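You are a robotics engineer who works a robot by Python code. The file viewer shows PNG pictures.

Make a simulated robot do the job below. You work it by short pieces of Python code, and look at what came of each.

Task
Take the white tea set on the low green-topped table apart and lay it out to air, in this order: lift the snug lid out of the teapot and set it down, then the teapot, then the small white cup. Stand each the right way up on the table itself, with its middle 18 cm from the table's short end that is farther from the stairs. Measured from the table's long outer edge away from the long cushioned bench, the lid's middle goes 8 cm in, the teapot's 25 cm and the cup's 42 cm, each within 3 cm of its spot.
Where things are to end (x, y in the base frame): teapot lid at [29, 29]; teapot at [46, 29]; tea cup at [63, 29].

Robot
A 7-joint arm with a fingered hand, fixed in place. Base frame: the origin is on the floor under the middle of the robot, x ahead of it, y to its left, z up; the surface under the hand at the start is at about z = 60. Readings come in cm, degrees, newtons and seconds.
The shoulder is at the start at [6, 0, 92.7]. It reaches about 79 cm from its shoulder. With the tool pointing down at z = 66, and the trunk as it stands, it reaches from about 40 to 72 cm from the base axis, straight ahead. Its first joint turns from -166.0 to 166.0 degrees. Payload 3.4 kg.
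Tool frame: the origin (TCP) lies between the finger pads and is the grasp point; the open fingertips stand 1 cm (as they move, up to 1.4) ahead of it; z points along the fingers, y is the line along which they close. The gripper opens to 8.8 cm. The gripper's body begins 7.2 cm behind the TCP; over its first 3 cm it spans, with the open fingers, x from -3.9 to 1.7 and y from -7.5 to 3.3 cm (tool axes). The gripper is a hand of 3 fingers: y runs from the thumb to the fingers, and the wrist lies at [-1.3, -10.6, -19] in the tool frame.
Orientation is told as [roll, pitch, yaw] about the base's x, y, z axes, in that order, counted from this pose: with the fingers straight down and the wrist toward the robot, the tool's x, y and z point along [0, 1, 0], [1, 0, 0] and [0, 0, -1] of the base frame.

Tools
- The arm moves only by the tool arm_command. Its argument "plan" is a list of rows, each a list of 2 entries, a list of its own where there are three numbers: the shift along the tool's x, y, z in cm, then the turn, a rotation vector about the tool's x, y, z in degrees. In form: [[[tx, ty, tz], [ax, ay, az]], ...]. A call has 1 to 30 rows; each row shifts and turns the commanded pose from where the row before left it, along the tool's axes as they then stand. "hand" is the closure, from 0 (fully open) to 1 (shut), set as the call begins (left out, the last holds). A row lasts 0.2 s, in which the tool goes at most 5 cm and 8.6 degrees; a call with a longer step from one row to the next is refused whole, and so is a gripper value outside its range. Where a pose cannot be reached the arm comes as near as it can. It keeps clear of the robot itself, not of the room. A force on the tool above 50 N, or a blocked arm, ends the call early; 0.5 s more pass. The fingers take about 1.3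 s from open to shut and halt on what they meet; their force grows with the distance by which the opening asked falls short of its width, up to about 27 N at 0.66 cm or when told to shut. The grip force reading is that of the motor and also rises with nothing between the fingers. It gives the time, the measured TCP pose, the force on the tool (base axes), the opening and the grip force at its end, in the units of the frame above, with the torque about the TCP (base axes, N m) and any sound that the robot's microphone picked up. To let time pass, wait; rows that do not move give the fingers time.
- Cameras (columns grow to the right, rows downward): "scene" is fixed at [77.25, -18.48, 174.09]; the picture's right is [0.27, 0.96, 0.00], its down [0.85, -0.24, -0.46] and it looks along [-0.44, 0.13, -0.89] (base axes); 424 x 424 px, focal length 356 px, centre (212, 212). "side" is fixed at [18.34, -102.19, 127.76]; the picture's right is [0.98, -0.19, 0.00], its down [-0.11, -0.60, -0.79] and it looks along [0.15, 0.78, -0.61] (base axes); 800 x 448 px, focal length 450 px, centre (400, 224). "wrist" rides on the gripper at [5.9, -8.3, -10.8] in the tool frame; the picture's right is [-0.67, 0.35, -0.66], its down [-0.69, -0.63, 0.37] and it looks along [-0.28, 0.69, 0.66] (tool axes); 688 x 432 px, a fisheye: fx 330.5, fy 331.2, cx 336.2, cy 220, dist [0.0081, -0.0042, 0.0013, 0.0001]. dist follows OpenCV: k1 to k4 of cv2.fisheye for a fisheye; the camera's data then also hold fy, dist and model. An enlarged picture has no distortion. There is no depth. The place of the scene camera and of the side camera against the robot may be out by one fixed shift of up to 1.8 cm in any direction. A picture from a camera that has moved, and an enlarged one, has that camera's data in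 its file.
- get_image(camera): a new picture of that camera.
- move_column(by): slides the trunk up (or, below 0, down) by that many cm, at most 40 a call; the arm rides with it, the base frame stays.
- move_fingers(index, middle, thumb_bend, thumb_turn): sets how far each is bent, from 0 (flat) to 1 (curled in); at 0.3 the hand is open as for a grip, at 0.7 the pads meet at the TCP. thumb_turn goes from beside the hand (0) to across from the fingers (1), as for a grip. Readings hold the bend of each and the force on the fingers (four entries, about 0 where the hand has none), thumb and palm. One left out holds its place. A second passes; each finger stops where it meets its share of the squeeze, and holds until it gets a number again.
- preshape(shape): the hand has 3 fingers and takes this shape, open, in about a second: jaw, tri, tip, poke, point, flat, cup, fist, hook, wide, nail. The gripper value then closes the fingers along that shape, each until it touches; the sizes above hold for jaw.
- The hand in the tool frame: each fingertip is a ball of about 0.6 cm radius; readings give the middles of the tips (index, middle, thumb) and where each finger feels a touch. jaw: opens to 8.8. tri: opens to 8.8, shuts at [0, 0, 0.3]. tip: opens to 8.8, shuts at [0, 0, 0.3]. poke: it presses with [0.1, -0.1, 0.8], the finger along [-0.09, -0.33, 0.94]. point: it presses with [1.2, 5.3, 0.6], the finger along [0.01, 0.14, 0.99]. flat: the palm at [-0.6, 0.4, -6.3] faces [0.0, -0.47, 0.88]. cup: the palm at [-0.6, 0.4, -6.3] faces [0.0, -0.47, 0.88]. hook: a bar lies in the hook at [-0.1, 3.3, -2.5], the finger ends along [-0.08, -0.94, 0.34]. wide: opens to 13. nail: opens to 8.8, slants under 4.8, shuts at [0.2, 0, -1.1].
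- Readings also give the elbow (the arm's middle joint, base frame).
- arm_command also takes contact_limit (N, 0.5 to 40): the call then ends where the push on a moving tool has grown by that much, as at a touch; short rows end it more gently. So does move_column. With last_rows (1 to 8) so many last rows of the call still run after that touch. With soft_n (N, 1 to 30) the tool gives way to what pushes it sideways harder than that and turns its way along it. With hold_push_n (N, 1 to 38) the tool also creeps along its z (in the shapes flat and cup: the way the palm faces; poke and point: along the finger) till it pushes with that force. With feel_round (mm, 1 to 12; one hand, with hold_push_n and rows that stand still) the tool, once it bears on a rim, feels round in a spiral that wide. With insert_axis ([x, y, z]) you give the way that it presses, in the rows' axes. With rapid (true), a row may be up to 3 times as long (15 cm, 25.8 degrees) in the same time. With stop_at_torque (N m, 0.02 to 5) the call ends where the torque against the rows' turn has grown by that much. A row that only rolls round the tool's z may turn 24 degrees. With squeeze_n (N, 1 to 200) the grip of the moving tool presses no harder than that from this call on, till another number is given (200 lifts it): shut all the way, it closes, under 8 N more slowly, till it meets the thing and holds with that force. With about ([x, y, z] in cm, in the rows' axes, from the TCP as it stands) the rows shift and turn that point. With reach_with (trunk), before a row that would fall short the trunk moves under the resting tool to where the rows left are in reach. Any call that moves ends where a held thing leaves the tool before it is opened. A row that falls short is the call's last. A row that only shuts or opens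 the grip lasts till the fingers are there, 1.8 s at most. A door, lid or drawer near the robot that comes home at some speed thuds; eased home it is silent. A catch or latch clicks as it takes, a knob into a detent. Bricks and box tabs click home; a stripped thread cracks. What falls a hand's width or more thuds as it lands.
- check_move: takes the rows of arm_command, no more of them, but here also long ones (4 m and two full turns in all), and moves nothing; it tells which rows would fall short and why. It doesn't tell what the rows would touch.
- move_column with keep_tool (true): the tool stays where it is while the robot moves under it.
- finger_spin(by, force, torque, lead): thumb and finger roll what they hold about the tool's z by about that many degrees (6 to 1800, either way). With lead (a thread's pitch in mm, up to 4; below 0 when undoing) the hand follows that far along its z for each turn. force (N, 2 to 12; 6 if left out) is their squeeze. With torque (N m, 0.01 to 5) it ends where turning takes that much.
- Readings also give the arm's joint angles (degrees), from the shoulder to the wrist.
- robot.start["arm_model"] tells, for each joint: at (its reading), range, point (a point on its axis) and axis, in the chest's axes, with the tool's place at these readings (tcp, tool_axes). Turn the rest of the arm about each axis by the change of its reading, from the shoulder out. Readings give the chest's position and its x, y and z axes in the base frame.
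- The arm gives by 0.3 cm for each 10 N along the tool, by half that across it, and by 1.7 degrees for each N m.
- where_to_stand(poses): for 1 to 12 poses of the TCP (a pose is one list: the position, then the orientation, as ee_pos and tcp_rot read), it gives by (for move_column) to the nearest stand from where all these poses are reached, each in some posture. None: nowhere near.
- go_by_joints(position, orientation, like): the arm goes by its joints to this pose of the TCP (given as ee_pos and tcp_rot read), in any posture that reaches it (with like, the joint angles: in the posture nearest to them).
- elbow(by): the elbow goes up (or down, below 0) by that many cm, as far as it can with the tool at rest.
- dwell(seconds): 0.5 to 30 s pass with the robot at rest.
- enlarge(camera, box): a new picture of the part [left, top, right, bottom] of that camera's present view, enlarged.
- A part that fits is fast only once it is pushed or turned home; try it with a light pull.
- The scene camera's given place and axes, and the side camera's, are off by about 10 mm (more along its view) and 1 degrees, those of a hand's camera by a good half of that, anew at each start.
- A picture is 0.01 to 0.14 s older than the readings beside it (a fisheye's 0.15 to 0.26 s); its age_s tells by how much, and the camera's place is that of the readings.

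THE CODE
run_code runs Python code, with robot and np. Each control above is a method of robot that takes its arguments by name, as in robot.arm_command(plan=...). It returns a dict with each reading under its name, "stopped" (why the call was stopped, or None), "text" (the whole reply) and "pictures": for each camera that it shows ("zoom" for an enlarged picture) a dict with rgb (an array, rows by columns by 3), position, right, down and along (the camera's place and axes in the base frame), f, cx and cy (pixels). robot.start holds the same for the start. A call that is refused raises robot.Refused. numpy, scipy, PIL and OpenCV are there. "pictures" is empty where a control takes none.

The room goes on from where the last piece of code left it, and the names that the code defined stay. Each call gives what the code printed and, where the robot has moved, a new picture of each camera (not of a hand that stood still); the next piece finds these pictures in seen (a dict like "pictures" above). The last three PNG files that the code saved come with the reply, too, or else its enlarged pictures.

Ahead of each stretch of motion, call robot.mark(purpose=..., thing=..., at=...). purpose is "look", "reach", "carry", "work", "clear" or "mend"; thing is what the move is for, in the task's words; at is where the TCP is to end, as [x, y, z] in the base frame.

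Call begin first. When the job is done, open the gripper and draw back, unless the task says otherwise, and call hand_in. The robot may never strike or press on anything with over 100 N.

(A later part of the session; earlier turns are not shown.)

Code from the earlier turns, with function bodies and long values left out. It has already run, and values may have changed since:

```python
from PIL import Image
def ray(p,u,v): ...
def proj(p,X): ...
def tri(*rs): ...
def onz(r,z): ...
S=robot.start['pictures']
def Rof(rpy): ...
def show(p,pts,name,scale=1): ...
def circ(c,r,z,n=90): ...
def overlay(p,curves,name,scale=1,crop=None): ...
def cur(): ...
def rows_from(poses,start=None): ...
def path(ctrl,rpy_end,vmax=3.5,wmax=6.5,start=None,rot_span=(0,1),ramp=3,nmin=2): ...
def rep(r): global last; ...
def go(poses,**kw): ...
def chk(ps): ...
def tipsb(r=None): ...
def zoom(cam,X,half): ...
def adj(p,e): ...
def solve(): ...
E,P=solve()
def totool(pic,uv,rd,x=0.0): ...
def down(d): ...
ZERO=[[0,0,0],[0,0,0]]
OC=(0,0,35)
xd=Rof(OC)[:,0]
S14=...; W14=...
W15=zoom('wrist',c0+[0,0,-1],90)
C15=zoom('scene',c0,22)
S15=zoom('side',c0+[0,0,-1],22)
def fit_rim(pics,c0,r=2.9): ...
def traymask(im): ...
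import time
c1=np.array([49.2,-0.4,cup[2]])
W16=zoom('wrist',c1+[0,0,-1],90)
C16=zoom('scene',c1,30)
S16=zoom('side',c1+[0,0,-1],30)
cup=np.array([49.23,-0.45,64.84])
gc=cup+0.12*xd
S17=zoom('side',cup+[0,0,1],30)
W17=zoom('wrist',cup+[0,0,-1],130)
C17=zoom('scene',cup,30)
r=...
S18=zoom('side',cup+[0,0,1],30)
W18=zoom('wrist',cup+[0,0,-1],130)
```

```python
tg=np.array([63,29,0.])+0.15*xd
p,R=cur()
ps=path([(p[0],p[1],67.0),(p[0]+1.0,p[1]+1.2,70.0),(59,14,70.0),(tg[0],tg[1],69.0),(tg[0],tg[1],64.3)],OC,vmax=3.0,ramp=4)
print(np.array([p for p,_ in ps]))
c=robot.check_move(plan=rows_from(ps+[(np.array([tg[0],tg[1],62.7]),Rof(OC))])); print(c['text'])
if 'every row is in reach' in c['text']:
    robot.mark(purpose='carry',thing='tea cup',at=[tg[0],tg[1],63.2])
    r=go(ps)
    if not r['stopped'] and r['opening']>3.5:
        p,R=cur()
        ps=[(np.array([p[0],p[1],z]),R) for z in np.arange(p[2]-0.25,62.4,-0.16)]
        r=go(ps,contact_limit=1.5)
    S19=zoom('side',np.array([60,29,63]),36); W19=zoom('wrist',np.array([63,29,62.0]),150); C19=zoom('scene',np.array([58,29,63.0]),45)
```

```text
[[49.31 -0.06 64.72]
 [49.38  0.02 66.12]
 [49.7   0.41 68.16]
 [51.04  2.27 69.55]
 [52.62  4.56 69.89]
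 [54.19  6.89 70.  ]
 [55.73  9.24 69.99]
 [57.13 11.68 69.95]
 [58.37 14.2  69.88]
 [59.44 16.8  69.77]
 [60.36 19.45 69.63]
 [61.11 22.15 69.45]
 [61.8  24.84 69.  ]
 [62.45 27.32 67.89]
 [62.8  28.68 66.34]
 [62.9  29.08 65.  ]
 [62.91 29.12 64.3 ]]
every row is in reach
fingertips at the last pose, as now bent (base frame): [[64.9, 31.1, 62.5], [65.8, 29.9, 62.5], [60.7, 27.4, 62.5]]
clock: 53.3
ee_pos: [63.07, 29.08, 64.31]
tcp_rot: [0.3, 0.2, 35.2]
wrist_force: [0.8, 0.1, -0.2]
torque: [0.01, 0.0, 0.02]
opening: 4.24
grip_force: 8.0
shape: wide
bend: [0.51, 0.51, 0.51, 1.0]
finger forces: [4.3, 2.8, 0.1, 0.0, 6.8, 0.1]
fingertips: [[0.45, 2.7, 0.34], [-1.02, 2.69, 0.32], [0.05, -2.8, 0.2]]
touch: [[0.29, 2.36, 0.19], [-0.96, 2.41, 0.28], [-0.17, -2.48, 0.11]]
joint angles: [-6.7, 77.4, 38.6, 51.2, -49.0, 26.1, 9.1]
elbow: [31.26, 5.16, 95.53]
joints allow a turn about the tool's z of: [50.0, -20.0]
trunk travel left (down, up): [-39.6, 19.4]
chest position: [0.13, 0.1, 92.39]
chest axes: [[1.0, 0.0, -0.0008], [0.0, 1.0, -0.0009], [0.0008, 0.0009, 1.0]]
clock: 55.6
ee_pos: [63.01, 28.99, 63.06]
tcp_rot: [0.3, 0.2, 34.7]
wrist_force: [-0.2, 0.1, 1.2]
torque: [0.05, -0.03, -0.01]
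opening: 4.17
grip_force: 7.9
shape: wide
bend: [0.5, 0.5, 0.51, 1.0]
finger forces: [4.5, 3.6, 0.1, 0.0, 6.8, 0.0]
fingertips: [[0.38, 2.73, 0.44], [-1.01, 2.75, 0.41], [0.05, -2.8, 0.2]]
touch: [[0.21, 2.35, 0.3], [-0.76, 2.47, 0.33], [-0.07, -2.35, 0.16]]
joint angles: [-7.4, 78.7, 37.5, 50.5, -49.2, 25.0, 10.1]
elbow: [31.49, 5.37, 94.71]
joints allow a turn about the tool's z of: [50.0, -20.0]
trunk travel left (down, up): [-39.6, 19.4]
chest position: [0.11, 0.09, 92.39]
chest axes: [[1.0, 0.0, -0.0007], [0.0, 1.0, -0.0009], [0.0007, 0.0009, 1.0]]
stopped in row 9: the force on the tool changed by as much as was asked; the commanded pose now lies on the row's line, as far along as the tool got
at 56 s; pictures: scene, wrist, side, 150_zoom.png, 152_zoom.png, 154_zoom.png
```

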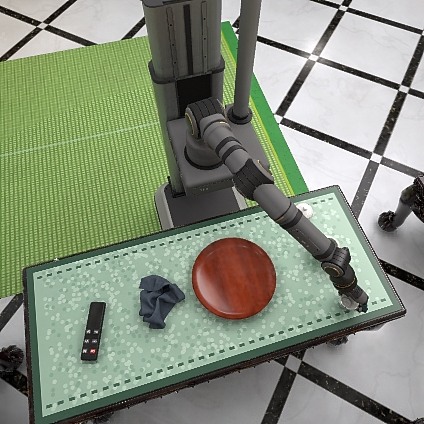

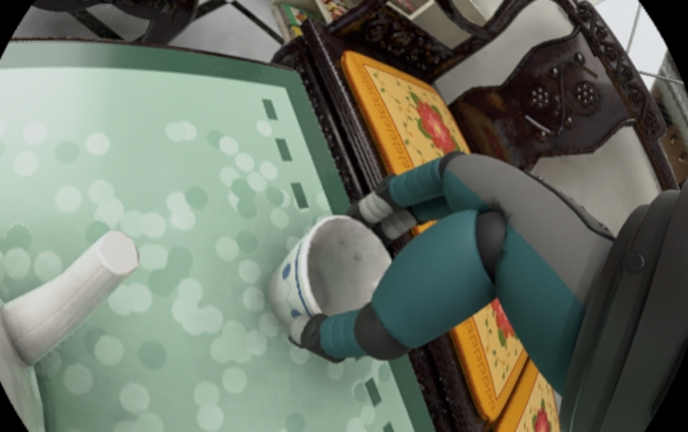

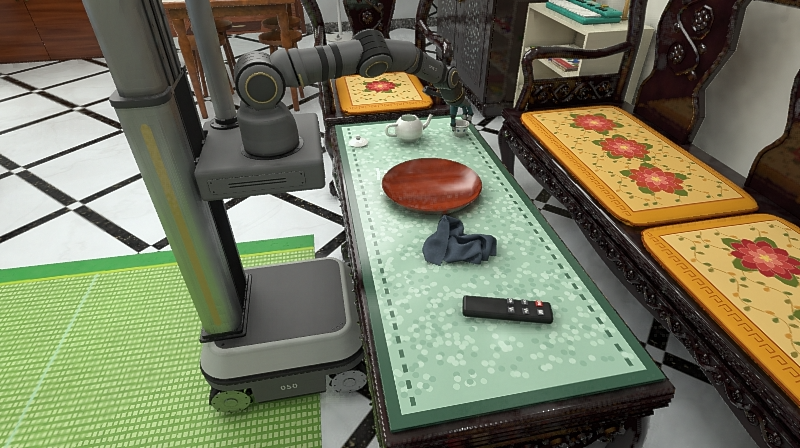

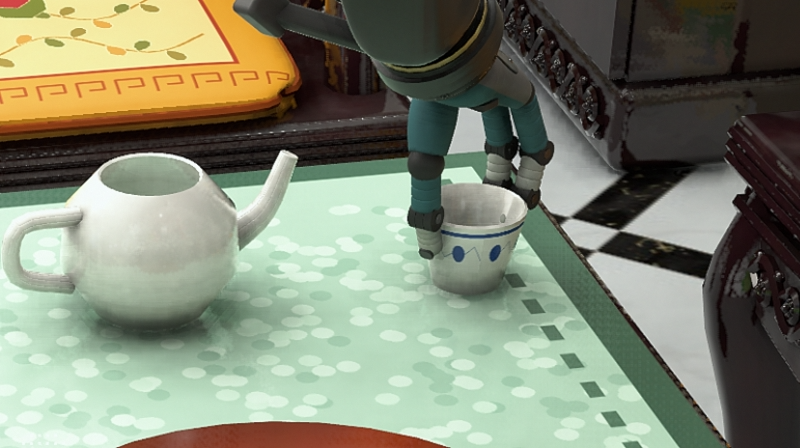

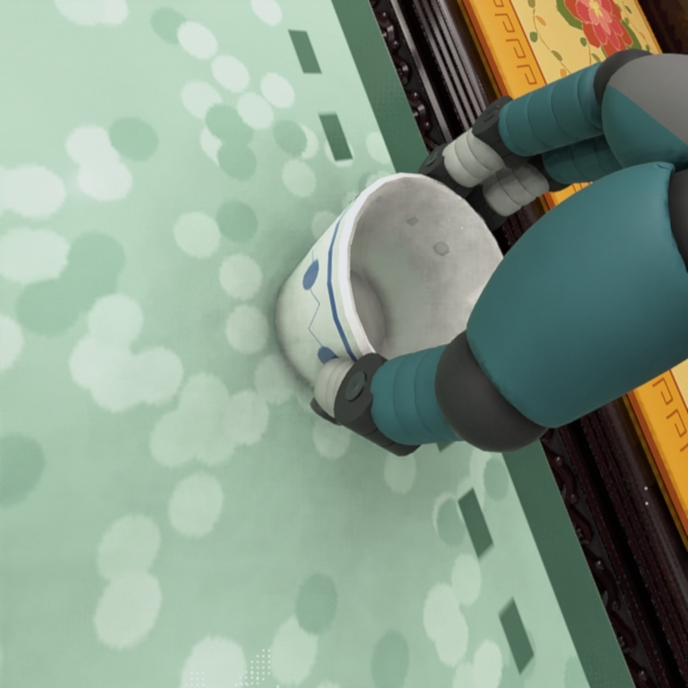

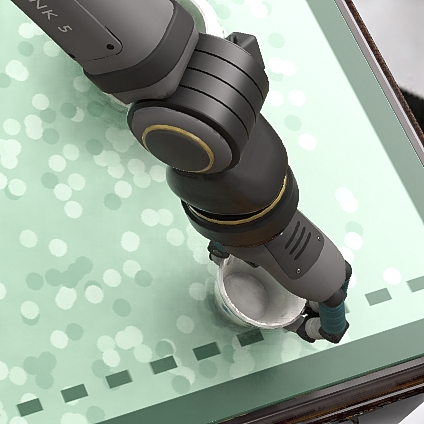

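```python
robot.mark(purpose='clear',thing='tea cup',at=[57,14,80])
r=rep(robot.arm_command(plan=[ZERO],hand=0.0))
p,R=cur()
ps=path([(p[0],p[1],69),(p[0]-0.5,p[1]-1,76),(57,14,80)],(0,0,25),vmax=3.5,ramp=3,rot_span=(0.35,1))
c=robot.check_move(plan=rows_from(ps)); print(c['text'])
if r['opening']>8 and 'every row is in reach' in c['text']:
    r=go(ps)
Sf=robot.enlarge(camera='side',box=[330,95,490,165])['pictures']['zoom']
Cf=robot.enlarge(camera='scene',box=[280,180,420,325])['pictures']['zoom']
```

```text
clock: 57.6
ee_pos: [63.01, 28.98, 63.03]
tcp_rot: [0.3, 0.2, 34.7]
wrist_force: [0.5, 0.2, -0.1]
mean force: [-0.23, 0.05, 0.17]
torque: [-0.02, 0.03, -0.02]
opening: 12.97
grip_force: 0.1
shape: wide
bend: [0.13, 0.15, 0.0, 1.0]
finger forces: [0.0, 0.1, 0.0, 0.0, 0.0, 0.0]
fingertips: [[0.5, 6.99, -1.23], [-0.93, 7.16, -1.04], [-0.02, -7.11, -1.31]]
joint angles: [-7.4, 78.7, 37.5, 50.5, -49.2, 25.0, 10.1]
elbow: [31.49, 5.37, 94.71]
joints allow a turn about the tool's z of: [50.0, -20.0]
trunk travel left (down, up): [-39.6, 19.4]
chest position: [0.12, 0.09, 92.39]
chest axes: [[1.0, 0.0, -0.0008], [0.0, 1.0, -0.0009], [0.0008, 0.0009, 1.0]]
every row is in reach
fingertips at the last pose, as now bent (base frame): [[63.1, 17.4, 81.3], [63.7, 16.2, 81.2], [50.5, 11.0, 81.4]]
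clock: 60.1
ee_pos: [56.88, 13.99, 80.08]
tcp_rot: [-0.1, -0.2, 25.3]
wrist_force: [-0.1, 0.3, 0.1]
torque: [0.0, 0.03, -0.02]
opening: 12.95
grip_force: 0.1
shape: wide
bend: [0.13, 0.15, 0.0, 1.0]
finger forces: [0.1, 0.0, 0.0, 0.0, 0.0, 0.0]
fingertips: [[0.5, 6.99, -1.23], [-0.93, 7.16, -1.04], [-0.02, -7.11, -1.31]]
joint angles: [25.5, 36.1, 47.2, 97.1, -39.8, 23.3, 14.0]
elbow: [22.46, -5.06, 111.9]
joints allow a turn about the tool's z of: [120.0, -90.0]
trunk travel left (down, up): [-39.6, 19.4]
chest position: [0.1, 0.06, 92.35]
chest axes: [[1.0, 0.0, -0.0005], [0.0, 1.0, -0.0005], [0.0005, 0.0005, 1.0]]
at 60 s; pictures: scene, wrist, side, 159_zoom.png, 160_zoom.png
```

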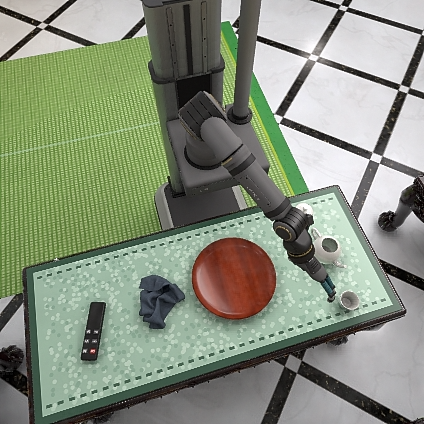

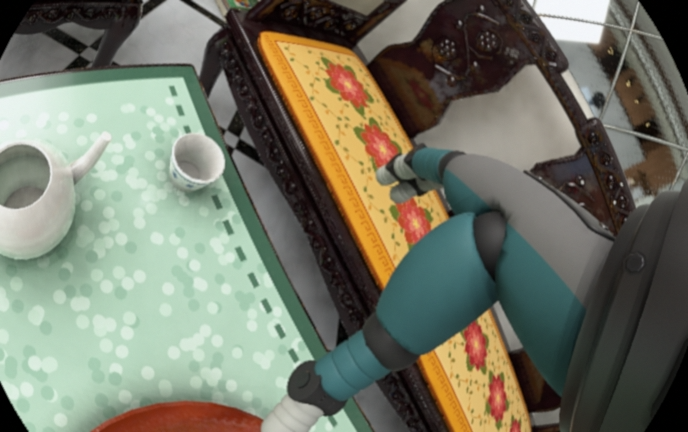

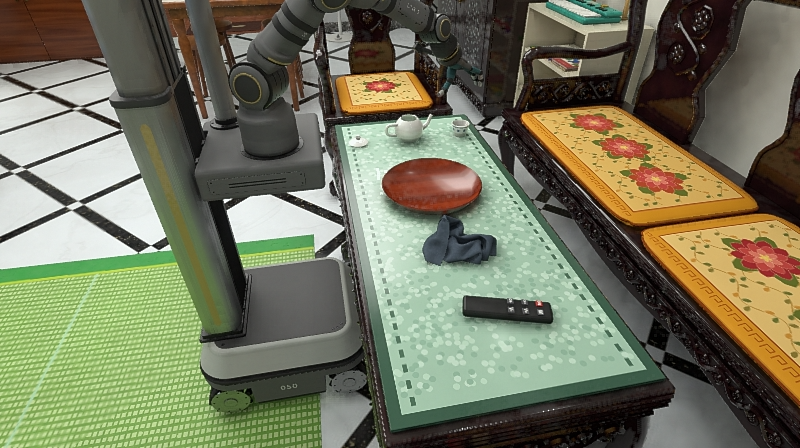

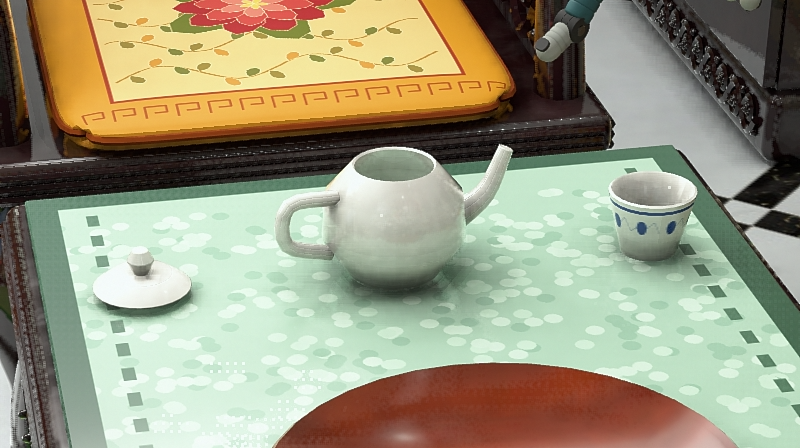

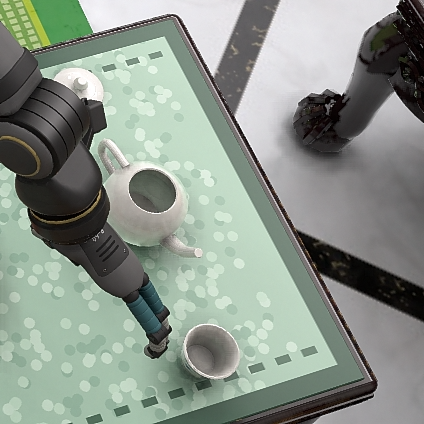

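```python
As=adj(Sf,E[1]);Ac=adj(Cf,E[2])
print('lid',tri(ray(As,139,250),ray(Ac,80,82)))
print('pot',tri(ray(As,394,164),ray(Ac,153,190)))
print('cup',tri(ray(As,653,190),ray(Ac,211,351)))
for uv in [(176,14),(378,389),(270,185),(60,38)]: print('table edge',onz(ray(Ac,*uv),59.5))
def diff(cam):
    a=np.array(S[cam]['rgb']).astype(int); b=np.array(robot.get_image(camera=cam)['pictures'][cam]['rgb']).astype(int)
    return np.clip(np.abs(a-b)*3,0,255).astype(np.uint8)
Image.fromarray(diff('side')).save('a.png')
```

```text
lid (array([29.24, 29.02, 62.71]), [0.17, 0.17])
pot (array([45.88, 29.31, 66.97]), [0.02, 0.02])
cup (array([63.21, 28.68, 63.78]), [0.0, 0.0])
table edge [22.49 45.96 59.5 ]
table edge [71.44 45.64 59.5 ]
table edge [47.08 46.01 59.5 ]
table edge [21.48 30.45 59.5 ]
at 60 s; pictures: a.png
```

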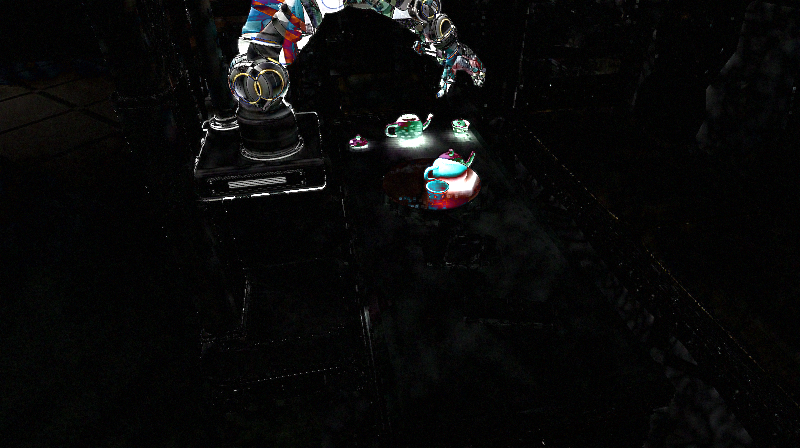

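Request:
hand_in()

```text
Handed in.
```

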